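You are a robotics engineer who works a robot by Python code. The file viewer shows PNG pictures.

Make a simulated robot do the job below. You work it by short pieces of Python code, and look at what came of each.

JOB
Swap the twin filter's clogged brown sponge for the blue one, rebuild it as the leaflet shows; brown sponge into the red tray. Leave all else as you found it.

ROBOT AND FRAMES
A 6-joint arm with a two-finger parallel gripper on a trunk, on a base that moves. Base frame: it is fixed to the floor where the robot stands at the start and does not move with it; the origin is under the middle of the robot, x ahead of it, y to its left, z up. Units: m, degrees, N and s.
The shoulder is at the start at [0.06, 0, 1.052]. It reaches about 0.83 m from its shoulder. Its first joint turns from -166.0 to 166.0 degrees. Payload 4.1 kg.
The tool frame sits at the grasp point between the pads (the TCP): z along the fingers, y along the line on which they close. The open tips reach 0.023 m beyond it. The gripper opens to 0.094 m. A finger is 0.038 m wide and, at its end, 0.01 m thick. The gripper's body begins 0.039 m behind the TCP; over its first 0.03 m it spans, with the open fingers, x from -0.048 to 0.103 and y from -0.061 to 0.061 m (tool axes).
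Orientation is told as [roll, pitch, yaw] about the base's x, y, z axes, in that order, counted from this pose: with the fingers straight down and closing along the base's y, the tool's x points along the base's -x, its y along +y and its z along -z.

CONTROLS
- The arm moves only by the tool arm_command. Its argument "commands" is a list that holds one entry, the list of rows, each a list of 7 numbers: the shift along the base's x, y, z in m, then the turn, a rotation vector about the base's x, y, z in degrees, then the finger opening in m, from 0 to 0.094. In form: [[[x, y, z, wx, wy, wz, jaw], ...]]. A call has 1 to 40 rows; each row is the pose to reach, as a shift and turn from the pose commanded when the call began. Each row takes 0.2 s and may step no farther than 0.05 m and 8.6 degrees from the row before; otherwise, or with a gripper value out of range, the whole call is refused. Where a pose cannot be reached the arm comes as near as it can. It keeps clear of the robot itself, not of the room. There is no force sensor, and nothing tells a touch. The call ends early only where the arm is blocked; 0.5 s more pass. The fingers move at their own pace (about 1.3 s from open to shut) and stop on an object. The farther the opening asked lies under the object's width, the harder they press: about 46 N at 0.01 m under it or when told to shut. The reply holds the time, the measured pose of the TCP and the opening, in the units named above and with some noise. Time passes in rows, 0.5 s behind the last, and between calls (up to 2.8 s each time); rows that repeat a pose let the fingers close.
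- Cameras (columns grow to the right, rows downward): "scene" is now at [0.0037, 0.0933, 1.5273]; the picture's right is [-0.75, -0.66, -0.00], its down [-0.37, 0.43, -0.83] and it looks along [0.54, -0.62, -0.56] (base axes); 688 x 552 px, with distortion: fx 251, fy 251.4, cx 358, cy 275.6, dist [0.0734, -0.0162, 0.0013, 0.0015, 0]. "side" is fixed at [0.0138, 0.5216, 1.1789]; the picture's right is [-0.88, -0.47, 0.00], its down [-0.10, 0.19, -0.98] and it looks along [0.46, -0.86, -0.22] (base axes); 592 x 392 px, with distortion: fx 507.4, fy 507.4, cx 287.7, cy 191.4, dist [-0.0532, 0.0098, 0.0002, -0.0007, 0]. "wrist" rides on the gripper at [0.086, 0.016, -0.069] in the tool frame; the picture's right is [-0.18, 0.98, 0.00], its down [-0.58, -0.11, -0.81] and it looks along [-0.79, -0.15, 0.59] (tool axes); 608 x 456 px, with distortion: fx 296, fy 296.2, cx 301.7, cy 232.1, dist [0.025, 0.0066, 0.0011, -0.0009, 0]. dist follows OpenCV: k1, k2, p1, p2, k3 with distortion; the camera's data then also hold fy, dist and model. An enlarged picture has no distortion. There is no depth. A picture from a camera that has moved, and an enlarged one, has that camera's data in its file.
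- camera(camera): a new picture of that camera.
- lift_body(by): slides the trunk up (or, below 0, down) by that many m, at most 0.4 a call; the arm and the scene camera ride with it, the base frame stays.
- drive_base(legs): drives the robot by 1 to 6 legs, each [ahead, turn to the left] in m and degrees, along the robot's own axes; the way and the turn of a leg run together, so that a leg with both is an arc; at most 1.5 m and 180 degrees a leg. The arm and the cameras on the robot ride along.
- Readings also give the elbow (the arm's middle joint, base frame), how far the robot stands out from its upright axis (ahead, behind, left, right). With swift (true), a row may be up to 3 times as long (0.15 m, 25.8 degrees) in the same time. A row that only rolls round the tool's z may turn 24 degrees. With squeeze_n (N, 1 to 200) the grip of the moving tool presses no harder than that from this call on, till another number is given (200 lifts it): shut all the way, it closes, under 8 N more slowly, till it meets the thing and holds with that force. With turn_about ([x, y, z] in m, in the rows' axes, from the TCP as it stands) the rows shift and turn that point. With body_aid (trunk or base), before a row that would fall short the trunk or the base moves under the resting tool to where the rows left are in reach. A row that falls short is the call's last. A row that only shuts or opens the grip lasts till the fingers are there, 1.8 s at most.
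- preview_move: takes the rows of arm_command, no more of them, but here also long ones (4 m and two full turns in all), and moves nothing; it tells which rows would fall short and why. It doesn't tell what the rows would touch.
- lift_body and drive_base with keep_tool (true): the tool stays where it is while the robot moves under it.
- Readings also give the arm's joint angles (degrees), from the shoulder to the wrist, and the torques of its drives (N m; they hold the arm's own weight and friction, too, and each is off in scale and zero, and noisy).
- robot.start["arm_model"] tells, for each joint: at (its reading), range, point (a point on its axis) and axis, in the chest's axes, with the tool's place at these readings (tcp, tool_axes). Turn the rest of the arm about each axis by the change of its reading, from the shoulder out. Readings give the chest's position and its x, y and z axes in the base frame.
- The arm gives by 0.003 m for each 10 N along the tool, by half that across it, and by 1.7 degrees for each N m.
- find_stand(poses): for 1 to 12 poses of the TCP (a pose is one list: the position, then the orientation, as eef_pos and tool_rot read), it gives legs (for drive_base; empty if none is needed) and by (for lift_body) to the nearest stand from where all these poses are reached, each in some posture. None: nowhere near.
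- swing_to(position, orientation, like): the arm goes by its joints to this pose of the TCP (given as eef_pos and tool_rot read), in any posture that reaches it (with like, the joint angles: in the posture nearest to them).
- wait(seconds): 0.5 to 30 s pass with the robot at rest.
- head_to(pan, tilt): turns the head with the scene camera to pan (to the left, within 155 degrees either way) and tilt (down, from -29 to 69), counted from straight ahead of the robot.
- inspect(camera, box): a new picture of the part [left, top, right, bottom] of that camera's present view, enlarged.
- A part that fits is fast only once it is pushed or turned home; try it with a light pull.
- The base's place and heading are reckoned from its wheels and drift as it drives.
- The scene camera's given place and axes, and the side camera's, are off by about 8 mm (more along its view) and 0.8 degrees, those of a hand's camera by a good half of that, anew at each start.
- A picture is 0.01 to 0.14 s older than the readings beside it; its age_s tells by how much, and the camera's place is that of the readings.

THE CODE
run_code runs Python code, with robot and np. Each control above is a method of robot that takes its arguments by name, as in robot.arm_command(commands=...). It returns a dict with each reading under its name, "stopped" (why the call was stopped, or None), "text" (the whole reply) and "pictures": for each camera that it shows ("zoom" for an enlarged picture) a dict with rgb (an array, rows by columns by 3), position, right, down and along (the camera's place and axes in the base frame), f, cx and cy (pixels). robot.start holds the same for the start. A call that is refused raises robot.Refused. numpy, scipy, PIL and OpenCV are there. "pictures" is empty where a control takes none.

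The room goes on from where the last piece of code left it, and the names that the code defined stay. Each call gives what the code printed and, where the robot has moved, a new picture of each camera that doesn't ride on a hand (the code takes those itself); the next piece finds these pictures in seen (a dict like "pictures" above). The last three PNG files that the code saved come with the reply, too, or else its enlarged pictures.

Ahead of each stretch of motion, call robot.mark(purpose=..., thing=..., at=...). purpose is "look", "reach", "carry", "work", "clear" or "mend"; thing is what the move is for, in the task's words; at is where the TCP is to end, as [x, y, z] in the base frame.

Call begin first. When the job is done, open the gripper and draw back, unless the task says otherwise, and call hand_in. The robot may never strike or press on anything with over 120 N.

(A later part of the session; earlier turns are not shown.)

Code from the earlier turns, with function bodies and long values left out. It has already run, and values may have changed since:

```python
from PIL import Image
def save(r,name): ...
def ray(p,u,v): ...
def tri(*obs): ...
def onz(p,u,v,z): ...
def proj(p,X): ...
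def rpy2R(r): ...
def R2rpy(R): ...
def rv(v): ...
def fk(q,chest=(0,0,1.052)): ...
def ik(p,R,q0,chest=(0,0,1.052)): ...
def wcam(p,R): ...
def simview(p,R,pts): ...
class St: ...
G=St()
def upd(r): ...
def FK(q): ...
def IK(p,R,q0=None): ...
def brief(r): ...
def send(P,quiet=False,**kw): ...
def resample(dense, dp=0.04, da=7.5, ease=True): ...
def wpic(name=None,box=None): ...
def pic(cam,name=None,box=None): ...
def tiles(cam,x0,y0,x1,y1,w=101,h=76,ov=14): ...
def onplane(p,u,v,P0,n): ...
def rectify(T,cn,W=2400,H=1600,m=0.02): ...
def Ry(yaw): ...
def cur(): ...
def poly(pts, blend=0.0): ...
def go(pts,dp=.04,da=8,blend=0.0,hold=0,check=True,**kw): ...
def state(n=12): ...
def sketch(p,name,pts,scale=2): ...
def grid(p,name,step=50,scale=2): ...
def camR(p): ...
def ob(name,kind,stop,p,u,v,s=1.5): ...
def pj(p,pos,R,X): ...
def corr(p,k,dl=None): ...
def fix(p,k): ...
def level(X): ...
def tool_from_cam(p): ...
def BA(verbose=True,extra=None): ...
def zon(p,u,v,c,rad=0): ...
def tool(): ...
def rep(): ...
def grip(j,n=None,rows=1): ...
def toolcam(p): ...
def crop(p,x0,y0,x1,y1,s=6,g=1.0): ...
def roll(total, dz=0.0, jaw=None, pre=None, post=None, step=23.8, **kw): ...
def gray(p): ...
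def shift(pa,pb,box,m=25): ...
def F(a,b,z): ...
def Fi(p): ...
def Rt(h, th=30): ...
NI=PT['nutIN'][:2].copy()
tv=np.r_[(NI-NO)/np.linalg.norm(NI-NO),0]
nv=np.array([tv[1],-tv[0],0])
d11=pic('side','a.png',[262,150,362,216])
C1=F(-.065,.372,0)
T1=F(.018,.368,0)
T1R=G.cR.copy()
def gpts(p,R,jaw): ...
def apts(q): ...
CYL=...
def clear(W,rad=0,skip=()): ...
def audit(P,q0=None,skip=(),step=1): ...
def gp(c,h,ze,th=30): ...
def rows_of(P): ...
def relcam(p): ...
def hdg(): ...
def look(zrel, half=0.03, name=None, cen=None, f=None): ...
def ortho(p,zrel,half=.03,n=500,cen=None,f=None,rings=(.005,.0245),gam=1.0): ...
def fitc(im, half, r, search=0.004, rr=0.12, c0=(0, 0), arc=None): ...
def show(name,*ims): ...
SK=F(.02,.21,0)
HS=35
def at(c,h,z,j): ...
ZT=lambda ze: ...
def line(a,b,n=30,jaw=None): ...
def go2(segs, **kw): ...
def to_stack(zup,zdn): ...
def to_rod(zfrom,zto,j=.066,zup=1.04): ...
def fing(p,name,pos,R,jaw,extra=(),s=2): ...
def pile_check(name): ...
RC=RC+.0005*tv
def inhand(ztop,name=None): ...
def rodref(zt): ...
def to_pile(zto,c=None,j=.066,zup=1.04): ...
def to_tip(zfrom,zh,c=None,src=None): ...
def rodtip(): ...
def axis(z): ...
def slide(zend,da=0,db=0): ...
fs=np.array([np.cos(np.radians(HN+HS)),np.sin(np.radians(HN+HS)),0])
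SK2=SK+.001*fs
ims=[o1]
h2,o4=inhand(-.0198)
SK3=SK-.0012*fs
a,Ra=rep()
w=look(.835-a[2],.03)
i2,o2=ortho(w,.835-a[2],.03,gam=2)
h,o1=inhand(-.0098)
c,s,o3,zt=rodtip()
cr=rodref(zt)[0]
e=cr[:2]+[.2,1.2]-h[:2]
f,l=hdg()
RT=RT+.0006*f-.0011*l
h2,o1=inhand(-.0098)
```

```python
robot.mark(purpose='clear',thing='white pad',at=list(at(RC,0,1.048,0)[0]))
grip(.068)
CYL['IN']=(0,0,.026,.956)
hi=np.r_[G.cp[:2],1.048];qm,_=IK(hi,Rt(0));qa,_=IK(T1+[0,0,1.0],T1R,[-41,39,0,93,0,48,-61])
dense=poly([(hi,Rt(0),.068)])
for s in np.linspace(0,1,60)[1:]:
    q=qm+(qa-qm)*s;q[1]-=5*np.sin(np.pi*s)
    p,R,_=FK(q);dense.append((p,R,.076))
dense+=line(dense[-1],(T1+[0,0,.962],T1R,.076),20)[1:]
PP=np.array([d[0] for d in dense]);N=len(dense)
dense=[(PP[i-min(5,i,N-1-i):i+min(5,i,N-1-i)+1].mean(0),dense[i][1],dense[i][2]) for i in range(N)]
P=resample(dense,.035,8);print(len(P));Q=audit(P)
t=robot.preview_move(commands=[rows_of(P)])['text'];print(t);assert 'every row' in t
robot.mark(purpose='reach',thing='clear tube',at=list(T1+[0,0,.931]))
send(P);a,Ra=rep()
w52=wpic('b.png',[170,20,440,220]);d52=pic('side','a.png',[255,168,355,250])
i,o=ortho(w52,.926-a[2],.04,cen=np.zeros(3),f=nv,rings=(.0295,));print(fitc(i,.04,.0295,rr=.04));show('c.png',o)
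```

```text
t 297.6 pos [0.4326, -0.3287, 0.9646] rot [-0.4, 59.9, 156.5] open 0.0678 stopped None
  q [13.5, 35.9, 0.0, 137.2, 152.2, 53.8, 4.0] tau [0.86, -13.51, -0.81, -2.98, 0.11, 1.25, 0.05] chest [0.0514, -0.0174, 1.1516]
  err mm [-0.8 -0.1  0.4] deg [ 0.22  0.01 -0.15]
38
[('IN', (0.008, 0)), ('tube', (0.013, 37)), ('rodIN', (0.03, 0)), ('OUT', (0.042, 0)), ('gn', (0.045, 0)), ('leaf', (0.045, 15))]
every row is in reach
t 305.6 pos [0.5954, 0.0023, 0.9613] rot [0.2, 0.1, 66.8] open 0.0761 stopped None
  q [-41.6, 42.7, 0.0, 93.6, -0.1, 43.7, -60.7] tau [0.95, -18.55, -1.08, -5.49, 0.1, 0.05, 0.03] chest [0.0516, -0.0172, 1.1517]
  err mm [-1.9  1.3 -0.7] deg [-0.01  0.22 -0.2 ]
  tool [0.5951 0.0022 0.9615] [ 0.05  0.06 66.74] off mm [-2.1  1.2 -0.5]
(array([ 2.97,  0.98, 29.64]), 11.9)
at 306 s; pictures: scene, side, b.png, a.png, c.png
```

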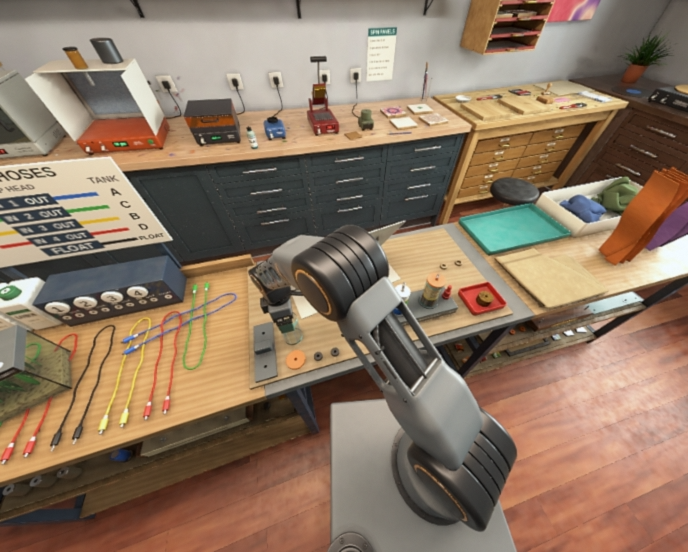

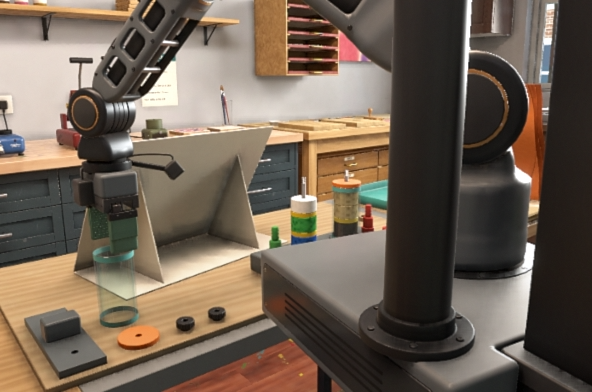

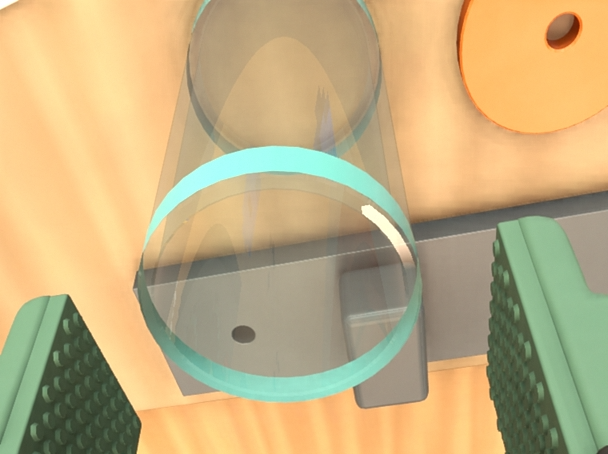

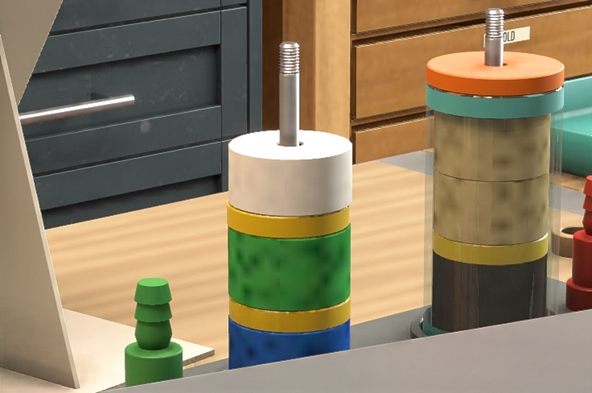

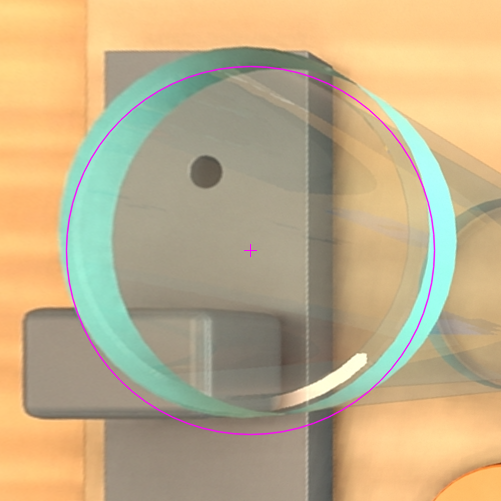

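```python
T2=T1+.002*nv+.0007*tv
go([(T2+[0,0,.931],G.cR,.074)],dp=.012);grip(0,20);assert .056<G.o<.061;a,Ra=rep();ZTU=(a[2]+G.p[2])/2
w53=wpic(None,[170,80,440,280])
robot.mark(purpose='carry',thing='clear tube',at=[*NI,.967])
pt=F(.0005,.001,0)
go2([([(T2+[0,0,1.02],G.cR,0),(F(0,.2,1.14),G.cR,0),(F(0,.03,1.145),G.cR,0),(pt+[0,0,1.135],G.cR,0),(pt+[0,0,1.10],G.cR,0)],.035,.018),([(pt+[0,0,1.080],G.cR,0)],.008,0)]);a,Ra=rep()
w54=wpic('b.png',[230,0,390,120]);d54=pic('side','a.png',[255,168,355,234])
s54=pic('scene','c.png',[370,250,440,320])
```

```text
t 307.1 pos [0.598, 0.0013, 0.9296] rot [0.1, 0.1, 66.8] open 0.0761 stopped None
  q [-41.4, 46.8, 0.0, 92.4, -0.1, 40.9, -60.8] tau [0.02, -17.83, -0.68, -6.02, -0.02, 0.12, 0.09] chest [0.0515, -0.0173, 1.1516]
  err mm [-1.4  0.4 -1.4] deg [-0.05  0.13 -0.2 ]
t 309.3 pos [0.598, 0.0014, 0.9296] rot [0.1, 0.2, 66.8] open 0.0586 stopped None
  q [-41.4, 46.8, 0.0, 92.4, -0.2, 40.9, -60.7] tau [0.64, -18.46, -1.02, -5.49, 0.08, 0.11, 0.06] chest [0.0515, -0.0173, 1.1516]
  err mm [-1.4  0.5 -1.4] deg [-0.14  0.17 -0.2 ]
  tool [0.5967 0.     0.9302] [-0.01  0.12 66.85] off mm [-2.7 -0.8 -0.8]
t 313.6 pos [0.4388, -0.3316, 1.0793] rot [0.1, 0.1, 66.8] open 0.0586 stopped None
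  q [4.2, 21.2, 0.0, 105.6, -0.2, 53.2, -106.4] tau [0.45, -14.28, -1.03, -6.56, 0.05, 0.0, 0.05] chest [0.0514, -0.0174, 1.1516]
  err mm [ 1.1 -1.6 -0.7] deg [-0.05  0.13 -0.2 ]
  tool [ 0.4373 -0.3309  1.0794] [-0.02  0.02 66.87] off mm [-0.5 -0.9 -0.6]
at 314 s; pictures: scene, side, b.png, a.png, c.png
```

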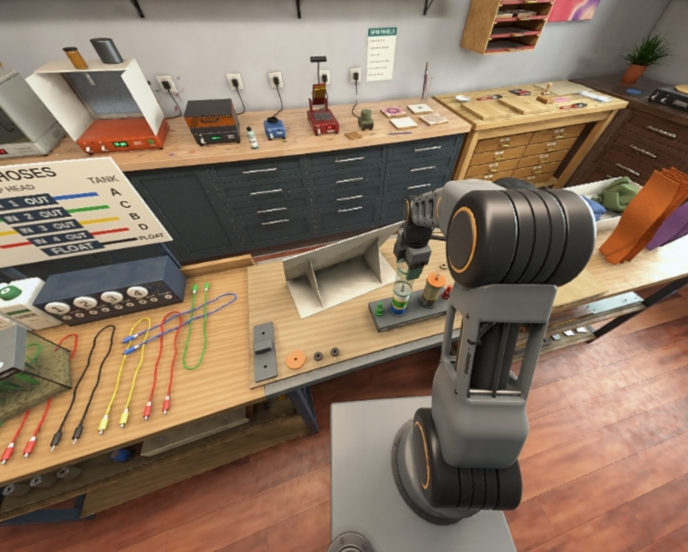

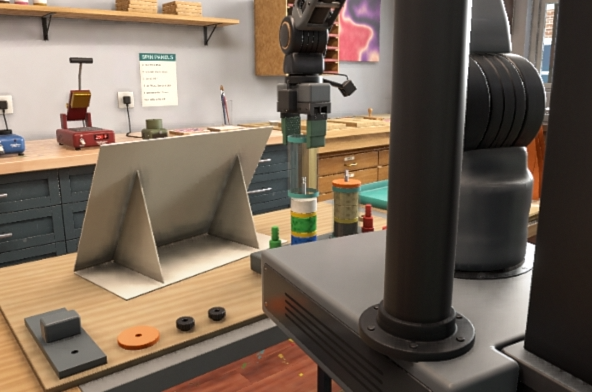

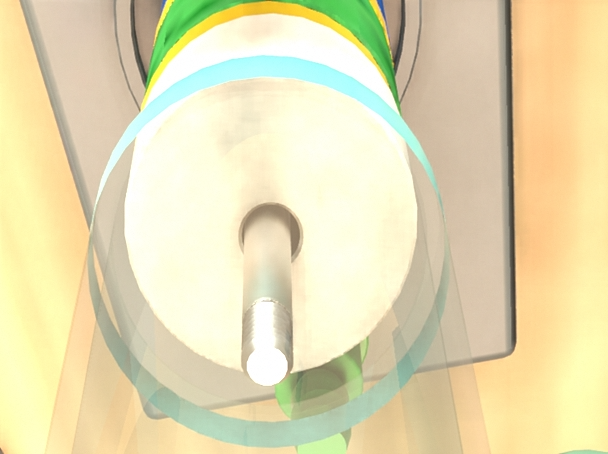

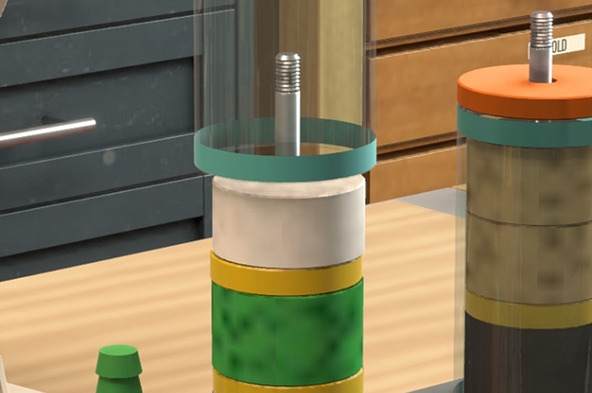

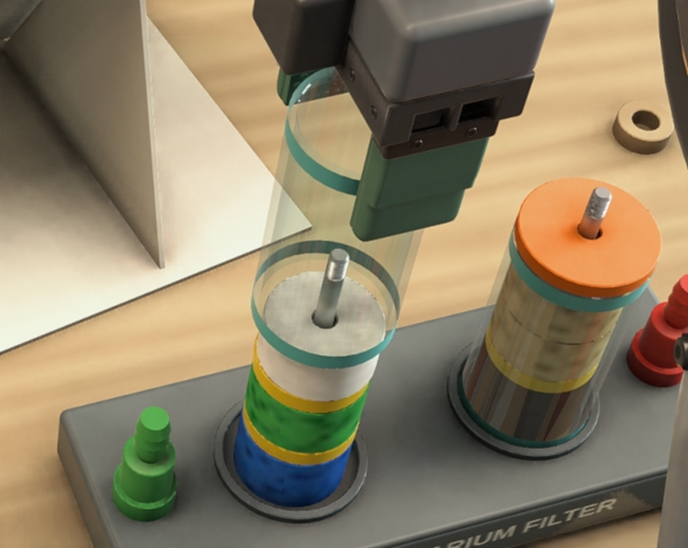

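```python
print('band bottom',zon(fix(d54,'d'),286,181,NI,.0295),ZTU)
pt=pt-.0006*tv
go2([([(pt+[0,0,1.06],G.cR,0)],.006,0),([(pt+[0,0,.975],G.cR,0)],.012,0)]);a,Ra=rep()
w55=wpic(None,[170,80,440,280]);print(shift(w53,w55,(200,100,400,150)))
w55b=wpic('b.png',[230,0,390,120]);s55=pic('scene','c.png',[375,285,425,325]);d55=pic('side','a.png',[255,185,355,251])
```

```text
band bottom 0.9604 0.9299087481472107
t 316.3 pos [0.4382, -0.3316, 0.9752] rot [0.1, 0.1, 66.8] open 0.0586 stopped None
  q [4.4, 33.1, 0.0, 108.4, -0.2, 38.4, -106.5] tau [1.16, -15.98, -1.12, -5.28, 0.07, 0.07, 0.01] chest [0.0514, -0.0173, 1.1516]
  err mm [ 0.7 -1.1  0.2] deg [-0.05  0.13 -0.2 ]
  tool [ 0.4371 -0.3316  0.975 ] [-0.    0.12 66.96] off mm [-0.4 -1.   0. ]
(array([ 16.2, -25. ]), 0.601)
at 316 s; pictures: scene, side, b.png, c.png, a.png
```

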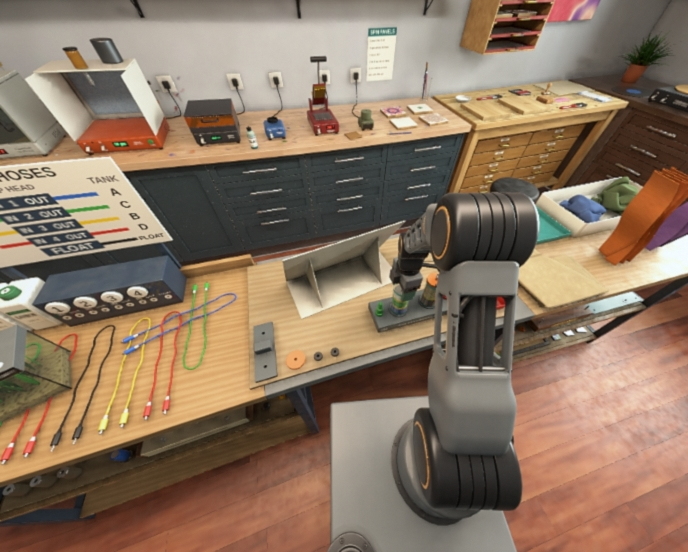

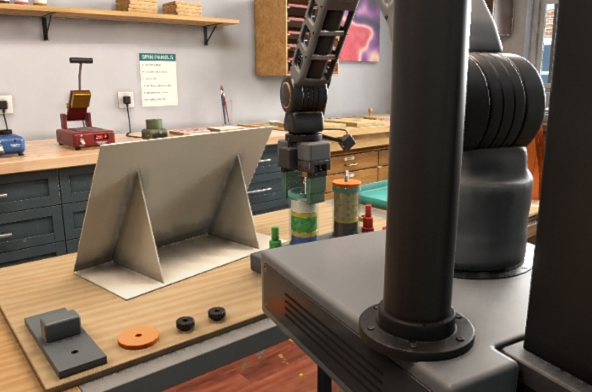

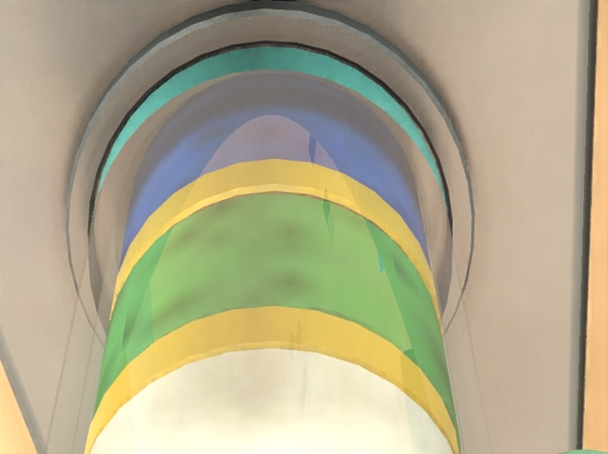

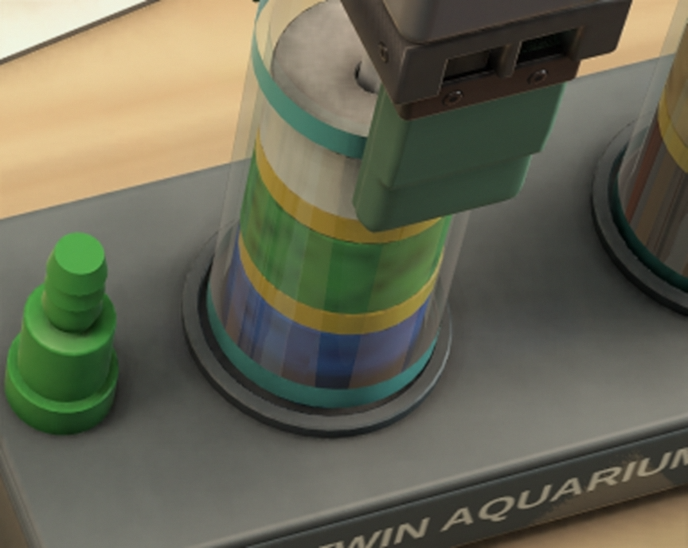

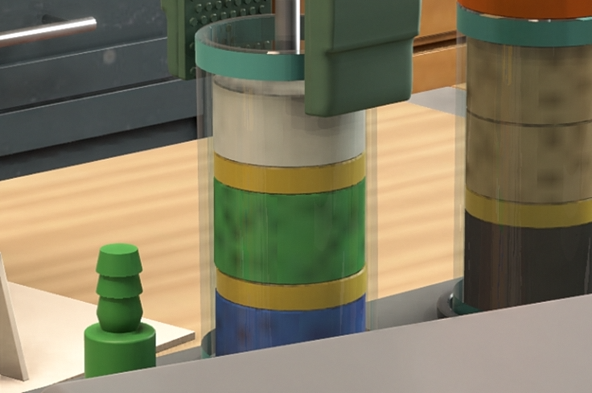

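```python
go([(pt+[0,0,.9658],G.cR,0)],dp=.004);rep()
robot.mark(purpose='clear',thing='clear tube',at=[*NI,1.04])
grip(.074)
robot.mark(purpose='reach',thing='orange cap',at=list(C1+[0,0,.837]))
go([(pt+[0,0,1.035],G.cR,.074),(F(-.03,.15,1.04),G.cR,.074),(C1+[0,0,.92],G.cR,.074),(C1+[0,0,.865],G.cR,.074)],blend=.022,dp=.035);a,Ra=rep()
d56=pic('side',None,[262,150,362,216]);Image.fromarray(np.hstack([d11['rgb'][150:,120:],d56['rgb'][150:,120:]])).resize((1416,364)).save('a.png')
w56=wpic('b.png',[170,20,440,220])
i,o=ortho(w56,.8205-a[2],.04,cen=np.zeros(3),f=nv,rings=(.005,.029,));print(fitc(i,.04,.0285,rr=.04),fitc(i,.04,.005));show('c.png',o)
```

```text
t 317.4 pos [0.439, -0.332, 0.9728] rot [0.2, 0.2, 66.8] open 0.059 stopped None
  q [4.4, 33.6, 0.0, 108.2, -0.3, 38.3, -106.4] tau [2.0, -10.15, -1.16, -1.63, -0.08, -0.03, -0.01] chest [0.051, -0.0168, 1.1517]
  err mm [ 1.5 -1.5  7. ] deg [-0.11  0.26 -0.2 ]
  tool [ 0.4382 -0.3326  0.9724] [ 0.13  0.07 66.84] off mm [ 0.7 -2.   6.6]
t 318.4 pos [0.4363, -0.3317, 0.9665] rot [0.1, 0.0, 66.8] open 0.0739 stopped None
  q [4.4, 34.1, 0.0, 108.8, -0.2, 37.2, -106.4] tau [0.59, -16.21, -0.83, -5.19, 0.07, 0.08, 0.1] chest [0.0515, -0.0175, 1.1516]
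  err mm [-1.2 -1.2  0.7] deg [ 0.04  0.09 -0.2 ]
t 322.2 pos [0.5212, 0.0365, 0.8655] rot [0.0, 0.1, 67.0] open 0.0739 stopped None
  q [-47.1, 48.2, 0.0, 107.1, -0.2, 24.9, -54.9] tau [-0.02, -17.8, -0.98, -4.26, 0.15, 0.25, 0.09] chest [0.0515, -0.0173, 1.1516]
  err mm [-1.2 -0.6  0.5] deg [-0.09  0.04  0.  ]
  tool [0.5202 0.0346 0.8652] [ 0.17  0.11 66.82] off mm [-2.3 -2.5  0.2]
(array([ 0.69, -0.9 , 29.04]), 10.0) (array([ 0.69, -0.98,  4.57]), 15.9)
at 322 s; pictures: scene, side, a.png, b.png, c.png
```

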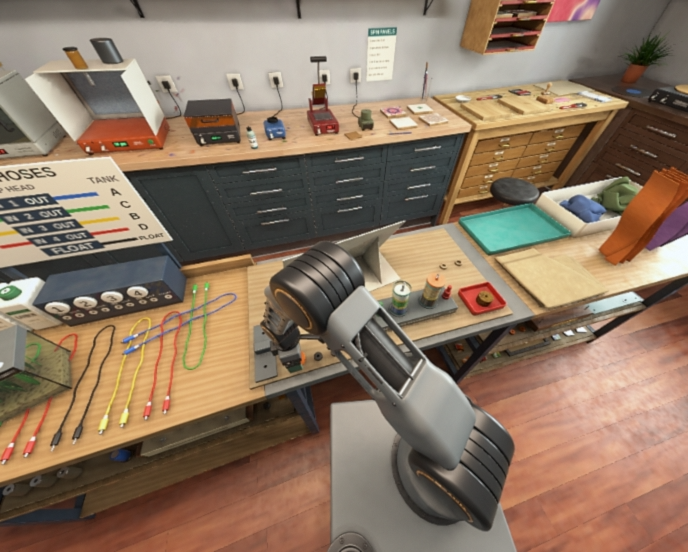

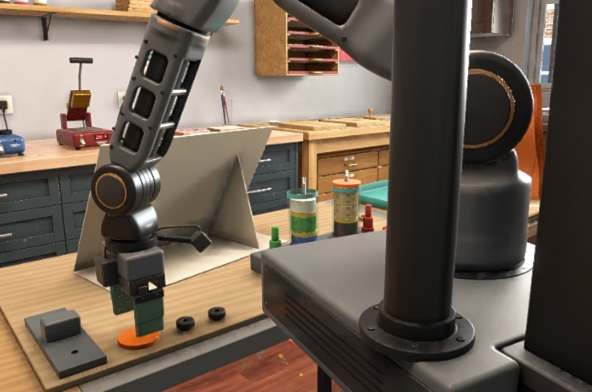

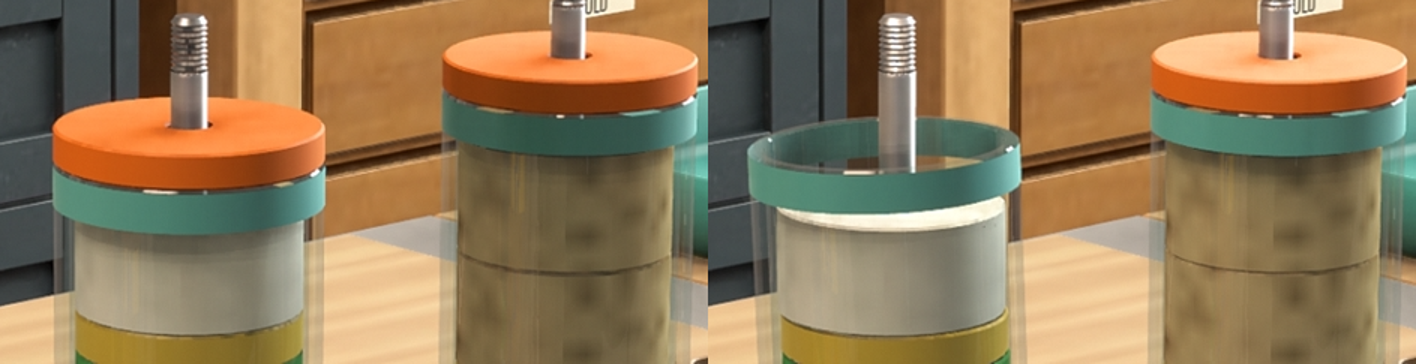

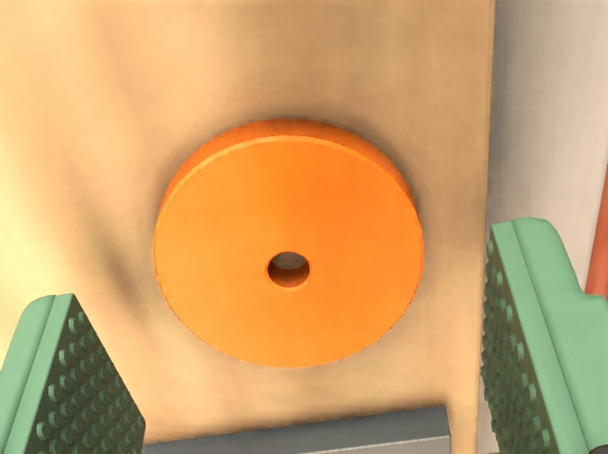

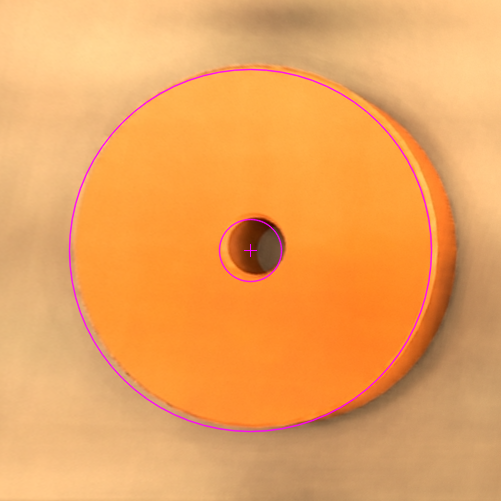

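```python
s57=pic('scene','a.png',[376,275,426,322]);d57=pic('side','b.png',[255,180,355,250])
s58=pic('scene','c.png',[380,295,420,322])
```

```text
at 322 s; pictures: a.png, b.png, c.png
```

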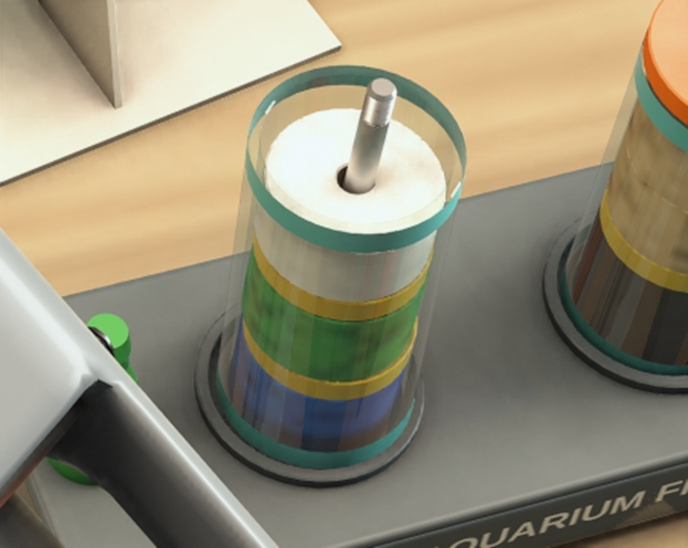

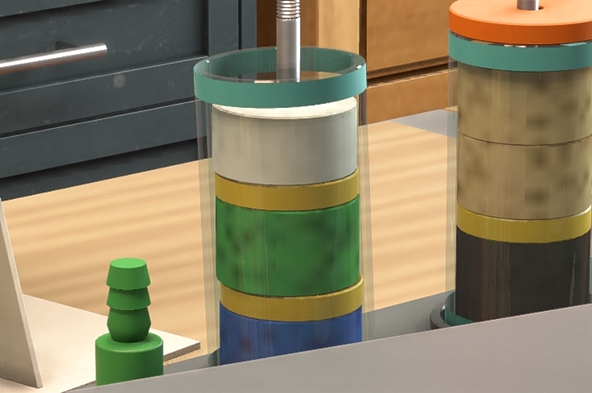

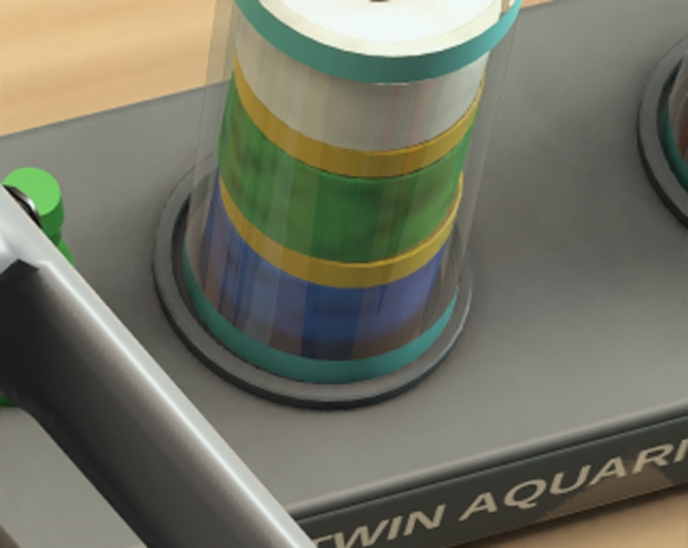

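```python
robot.mark(purpose='mend',thing='clear tube',at=[*NI,.972])
pt=F(.001,.0025,0)
go2([([(C1+[0,0,.93],G.cR,.076),(F(-.03,.17,1.045),G.cR,.076),(F(0,.02,1.045),G.cR,.076),(pt+[0,0,1.02],G.cR,.076),(pt+[0,0,.995],G.cR,.076)],.035,.018),([(pt+[0,0,.972],G.cR,.076)],.01,0)]);a,Ra=rep()
w58=wpic('a.png',[240,0,372,99]);w59=wpic('b.png',[170,80,440,280])
zt=(a[2]+G.p[2])/2
i,o=ortho(w58,.854-zt,.04,n=800,cen=np.zeros(3),f=nv,rings=(.0295,.034));show('c.png',o)
```

```text
t 326.5 pos [0.4388, -0.3302, 0.9718] rot [-0.1, 0.1, 66.9] open 0.0758 stopped None
  q [4.1, 33.3, 0.0, 108.7, -0.1, 38.0, -106.3] tau [0.31, -15.99, -0.94, -4.61, 0.12, -0.01, 0.07] chest [0.0514, -0.0174, 1.1517]
  err mm [ 0.  -1.4 -0.2] deg [-0.13 -0.05 -0.1 ]
  tool [ 0.4388 -0.3308  0.9738] [-0.11  0.05 66.73] off mm [ 0.  -2.   1.8]
at 326 s; pictures: scene, side, a.png, b.png, c.png
```

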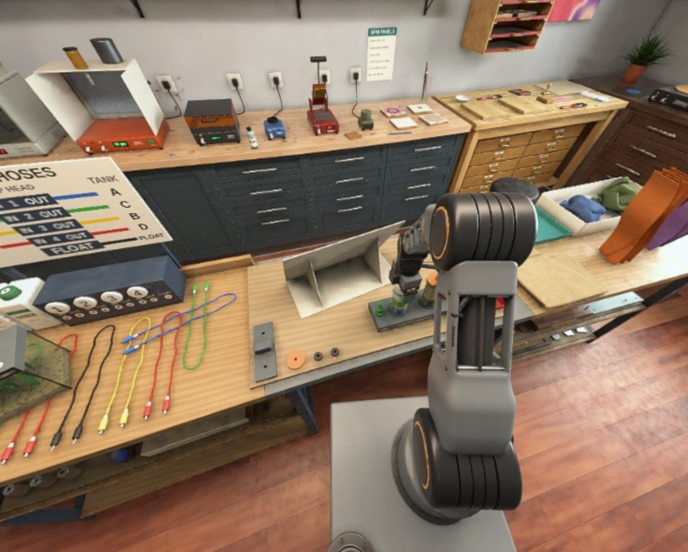

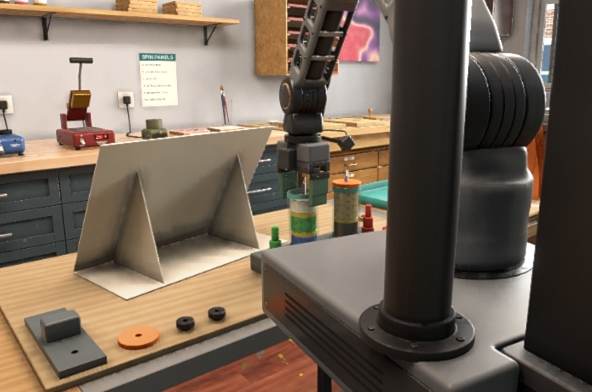

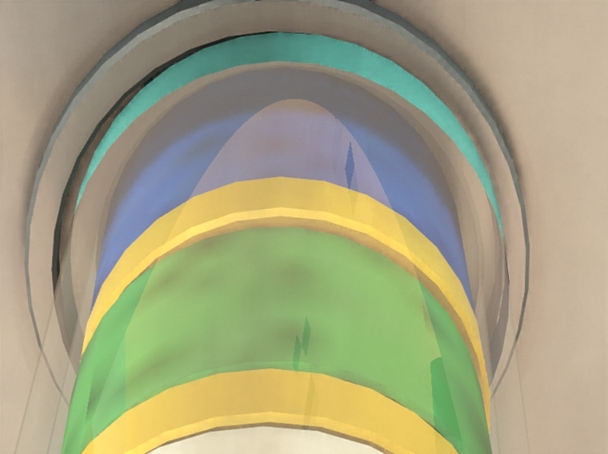

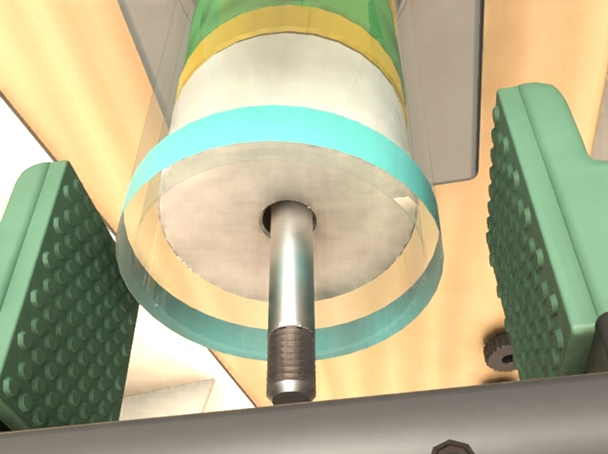

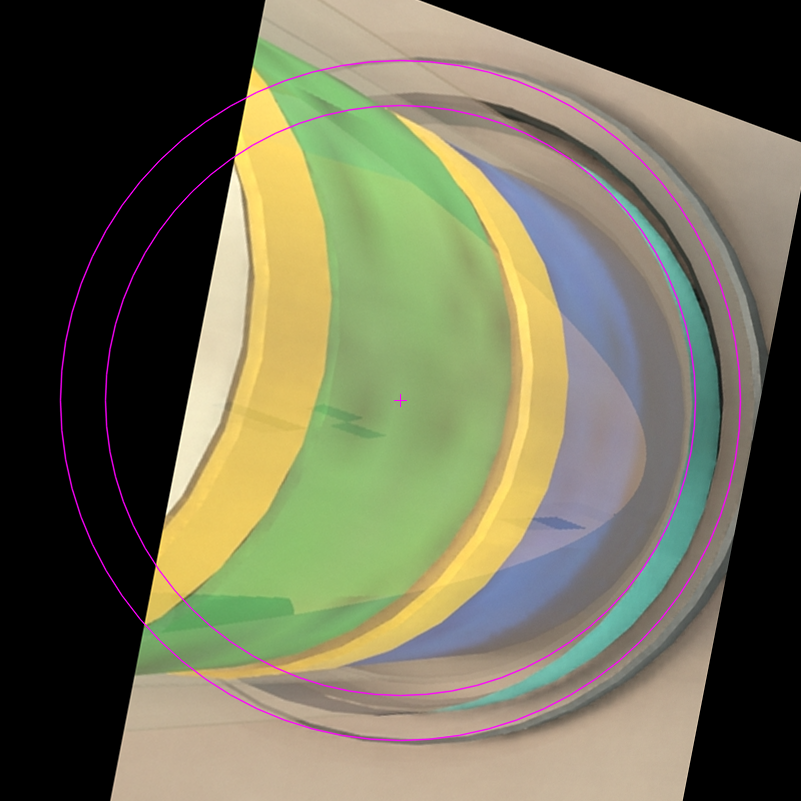

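```python
grip(0,15);a,Ra=rep()
w60=wpic('a.png',[236,0,376,105]);w61=wpic('b.png',[170,80,440,280])
zt=(a[2]+G.p[2])/2
i,o=ortho(w60,.854-zt,.04,n=800,cen=np.zeros(3),f=nv,rings=(.0295,.034));show('c.png',o)
```

```text
t 328.2 pos [0.4391, -0.3301, 0.9717] rot [-0.2, 0.1, 66.9] open 0.0587 stopped None
  q [4.1, 33.3, 0.0, 108.7, -0.2, 37.9, -106.2] tau [0.53, -15.53, -1.05, -5.23, 0.03, 0.11, 0.03] chest [0.0515, -0.0174, 1.1516]
  err mm [ 0.3 -1.3 -0.3] deg [-0.17 -0.14 -0.1 ]
  tool [ 0.4392 -0.3307  0.9736] [-0.15  0.09 66.72] off mm [ 0.4 -1.9  1.6]
at 328 s; pictures: scene, side, a.png, b.png, c.png
```

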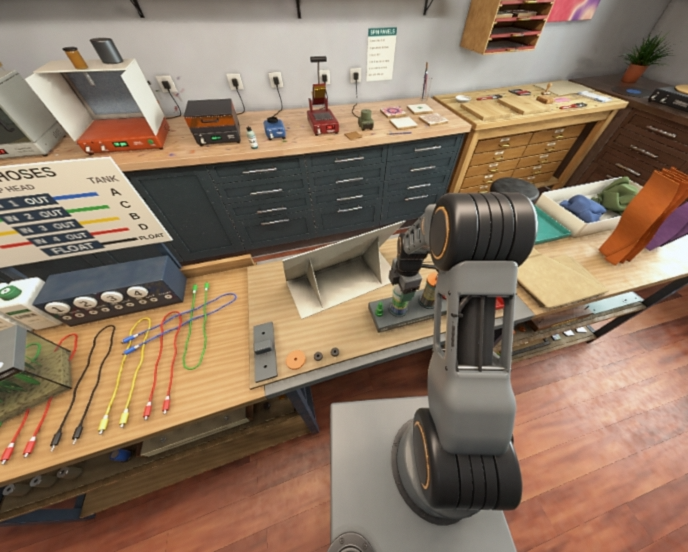

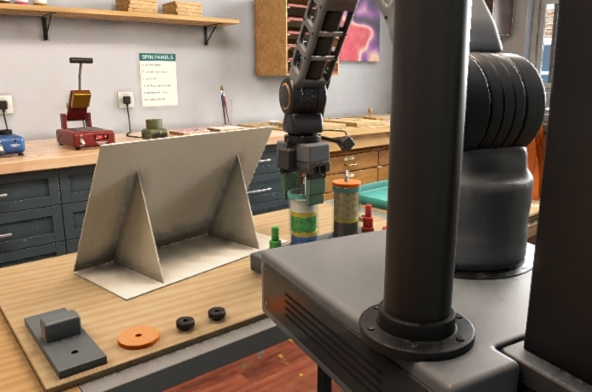

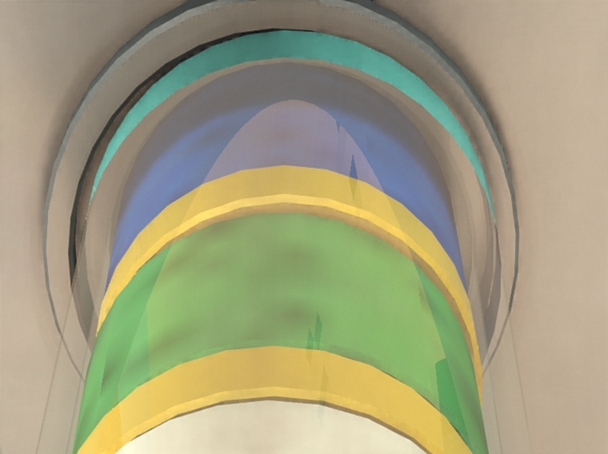

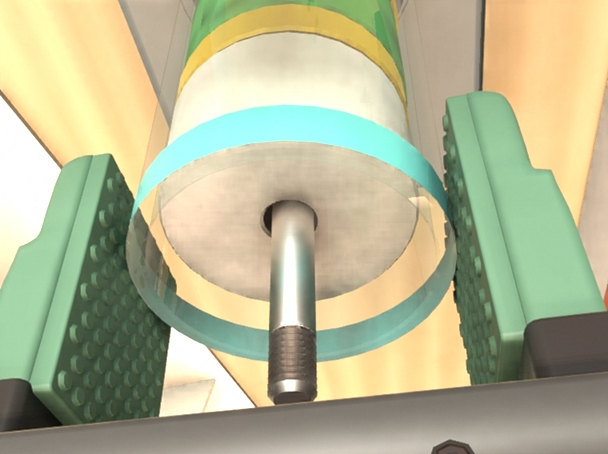

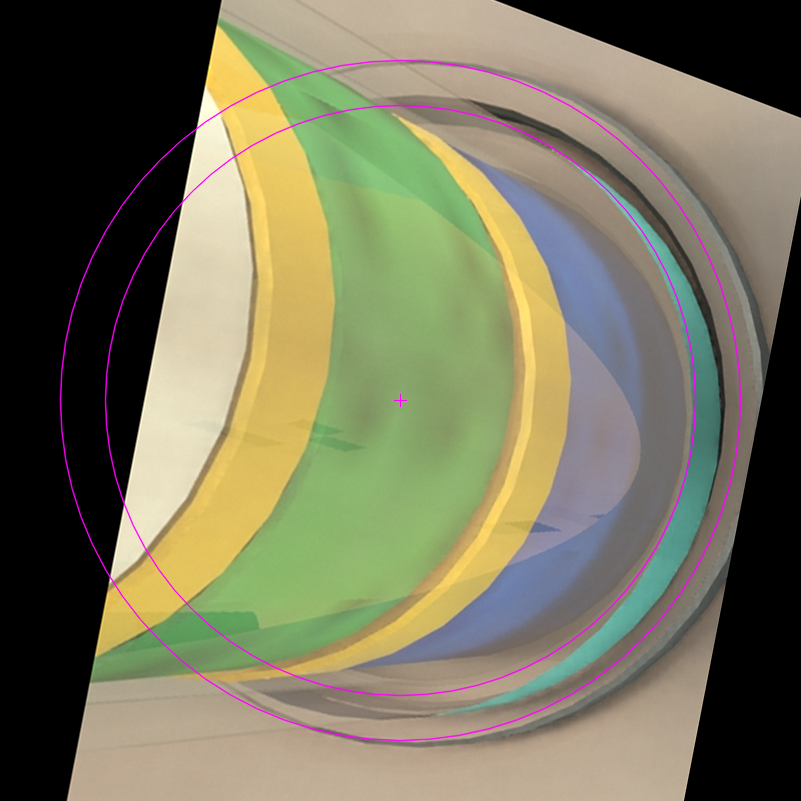

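```python
pt=pt+.0008*nv+.0006*tv
go([(pt+[0,0,.9745],G.cR,0)]);a,Ra=rep()
def foot(name='c.png'):
    w=wpic('a.png',[236,0,376,105]);a,_=tool();zt=(a[2]+G.p[2])/2
    i,o=ortho(w,.854-zt,.04,n=800,cen=np.zeros(3),f=nv,rings=(.0295,.034));show(name,o);return i
i=foot();d62=pic('side','b.png',[255,180,355,250])
```

```text
t 328.9 pos [0.4397, -0.3293, 0.9746] rot [-0.2, 0.1, 66.9] open 0.0587 stopped None
  q [3.9, 33.0, 0.0, 108.7, -0.2, 38.2, -106.0] tau [0.53, -16.6, -0.83, -5.18, 0.17, 0.2, 0.0] chest [0.0515, -0.0175, 1.1516]
  err mm [-0.1 -0.7  0.1] deg [-0.17 -0.14 -0.1 ]
  tool [ 0.4377 -0.3293  0.9746] [-0.01  0.13 66.85] off mm [-2.  -0.7  0.1]
at 329 s; pictures: scene, side, a.png, c.png, b.png
```

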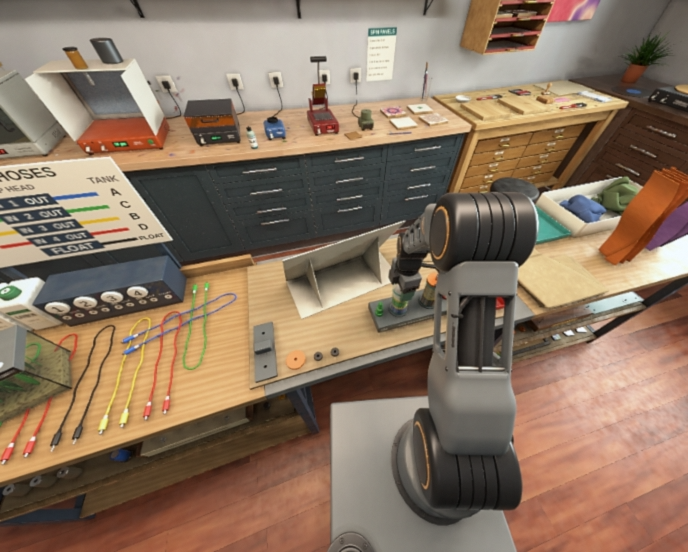

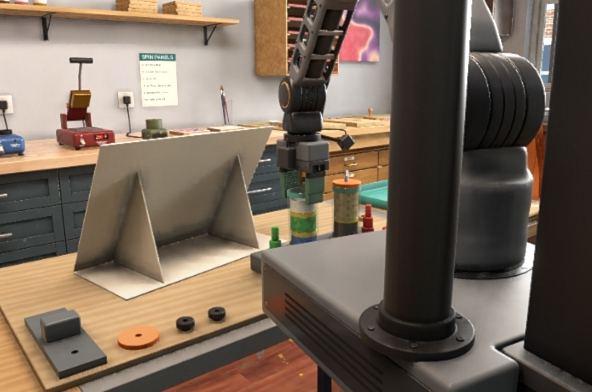

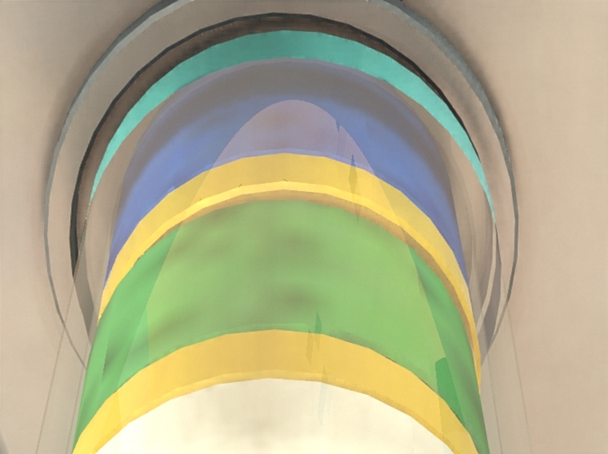

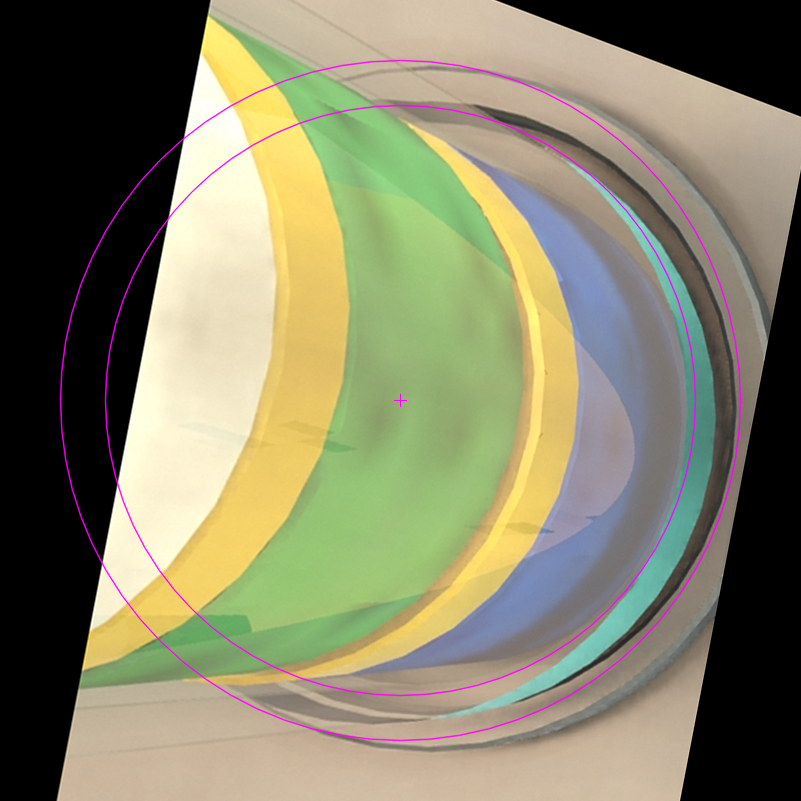

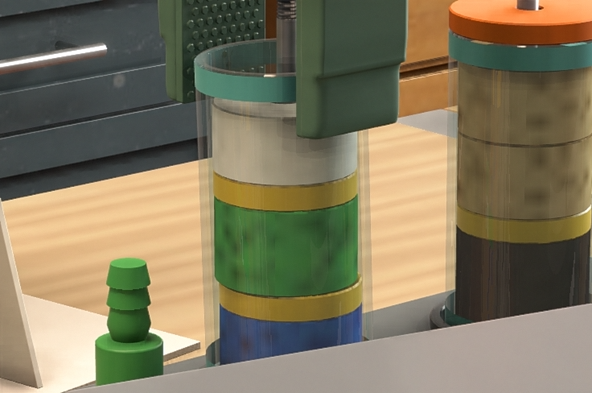

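```python
Rn=rv(-.9*tv+1.3*nv)@G.cR
pt=pt-.0003*nv-.0021*tv
go([(pt+[0,0,.9742],Rn,0)]);a,Ra=rep()
i=foot();d63=pic('side','b.png',[255,180,355,250])
```

```text
t 329.7 pos [0.4383, -0.3325, 0.976] rot [-1.0, -1.3, 66.7] open 0.0587 stopped None
  q [4.9, 32.7, 0.0, 109.1, 2.3, 37.5, -108.9] tau [0.93, -16.23, -1.1, -5.6, 0.09, 0.23, 0.02] chest [0.0516, -0.0173, 1.1516]
  err mm [-0.4 -2.1  1.8] deg [-0.04 -0.09 -0.31]
  tool [ 0.4374 -0.3306  0.9752] [-1.04 -1.23 66.88] off mm [-1.3 -0.2  1. ]
at 330 s; pictures: scene, side, a.png, c.png, b.png
```

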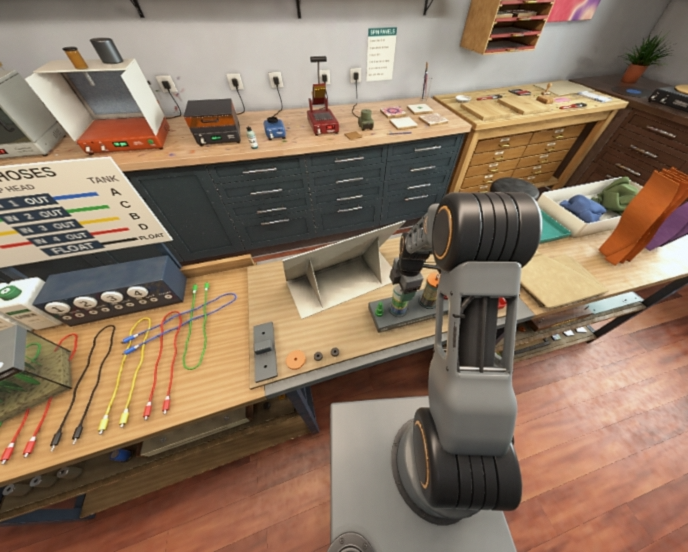

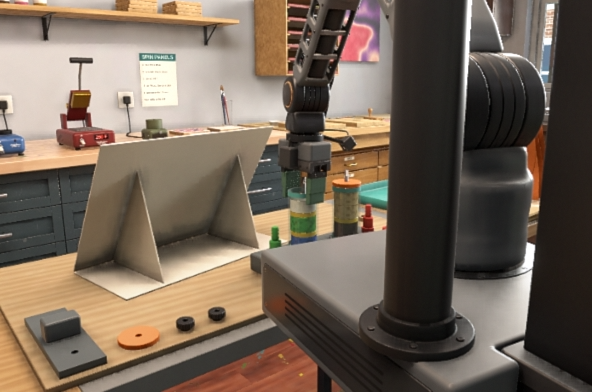

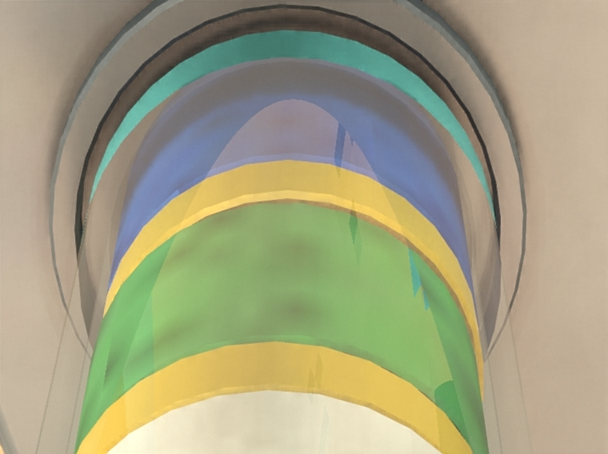

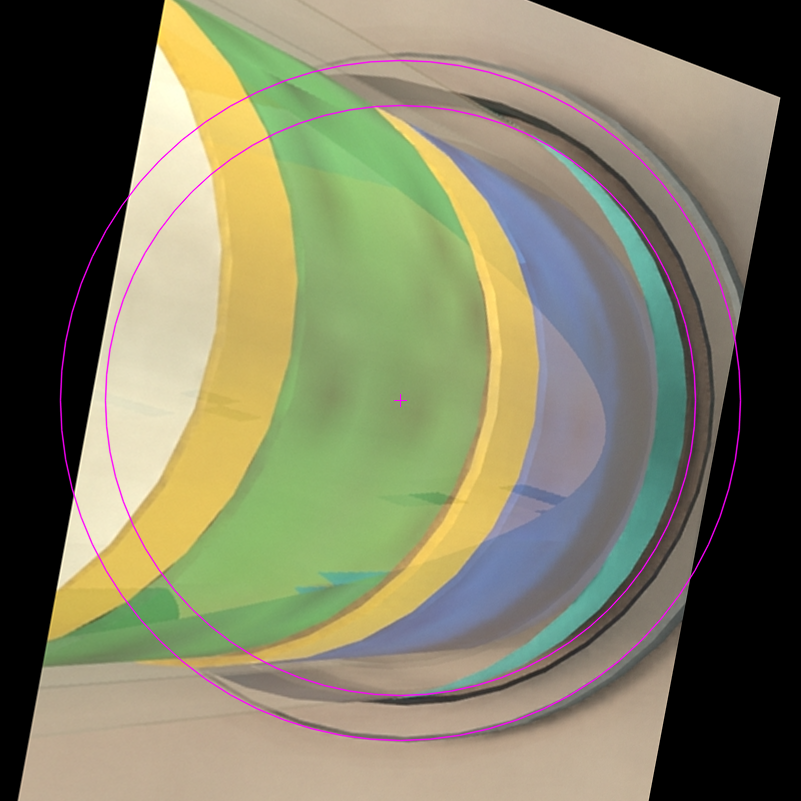

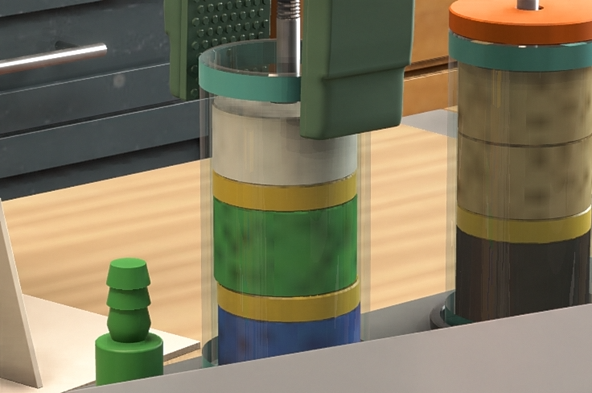

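```python
go([(pt+[0,0,.9662],Rn,0)],dp=.003);a,Ra=rep()
i=foot();d64=pic('side',None,[262,150,362,216]);Image.fromarray(np.hstack([d11['rgb'][150:,120:],d64['rgb'][150:,120:]])).resize((1416,364)).save('b.png')
```

```text
t 330.6 pos [0.4372, -0.3308, 0.9689] rot [-1.0, -1.3, 66.7] open 0.0587 stopped None
  q [4.9, 33.7, 0.0, 109.1, 2.4, 36.6, -109.0] tau [0.48, -14.35, -1.11, -4.6, 0.15, -0.11, 0.04] chest [0.0512, -0.0173, 1.1517]
  err mm [-1.5 -0.4  2.7] deg [-0.04 -0.09 -0.31]
  tool [ 0.4365 -0.3301  0.9692] [-0.97 -1.18 66.82] off mm [-2.1  0.3  3. ]
at 331 s; pictures: scene, side, a.png, c.png, b.png
```

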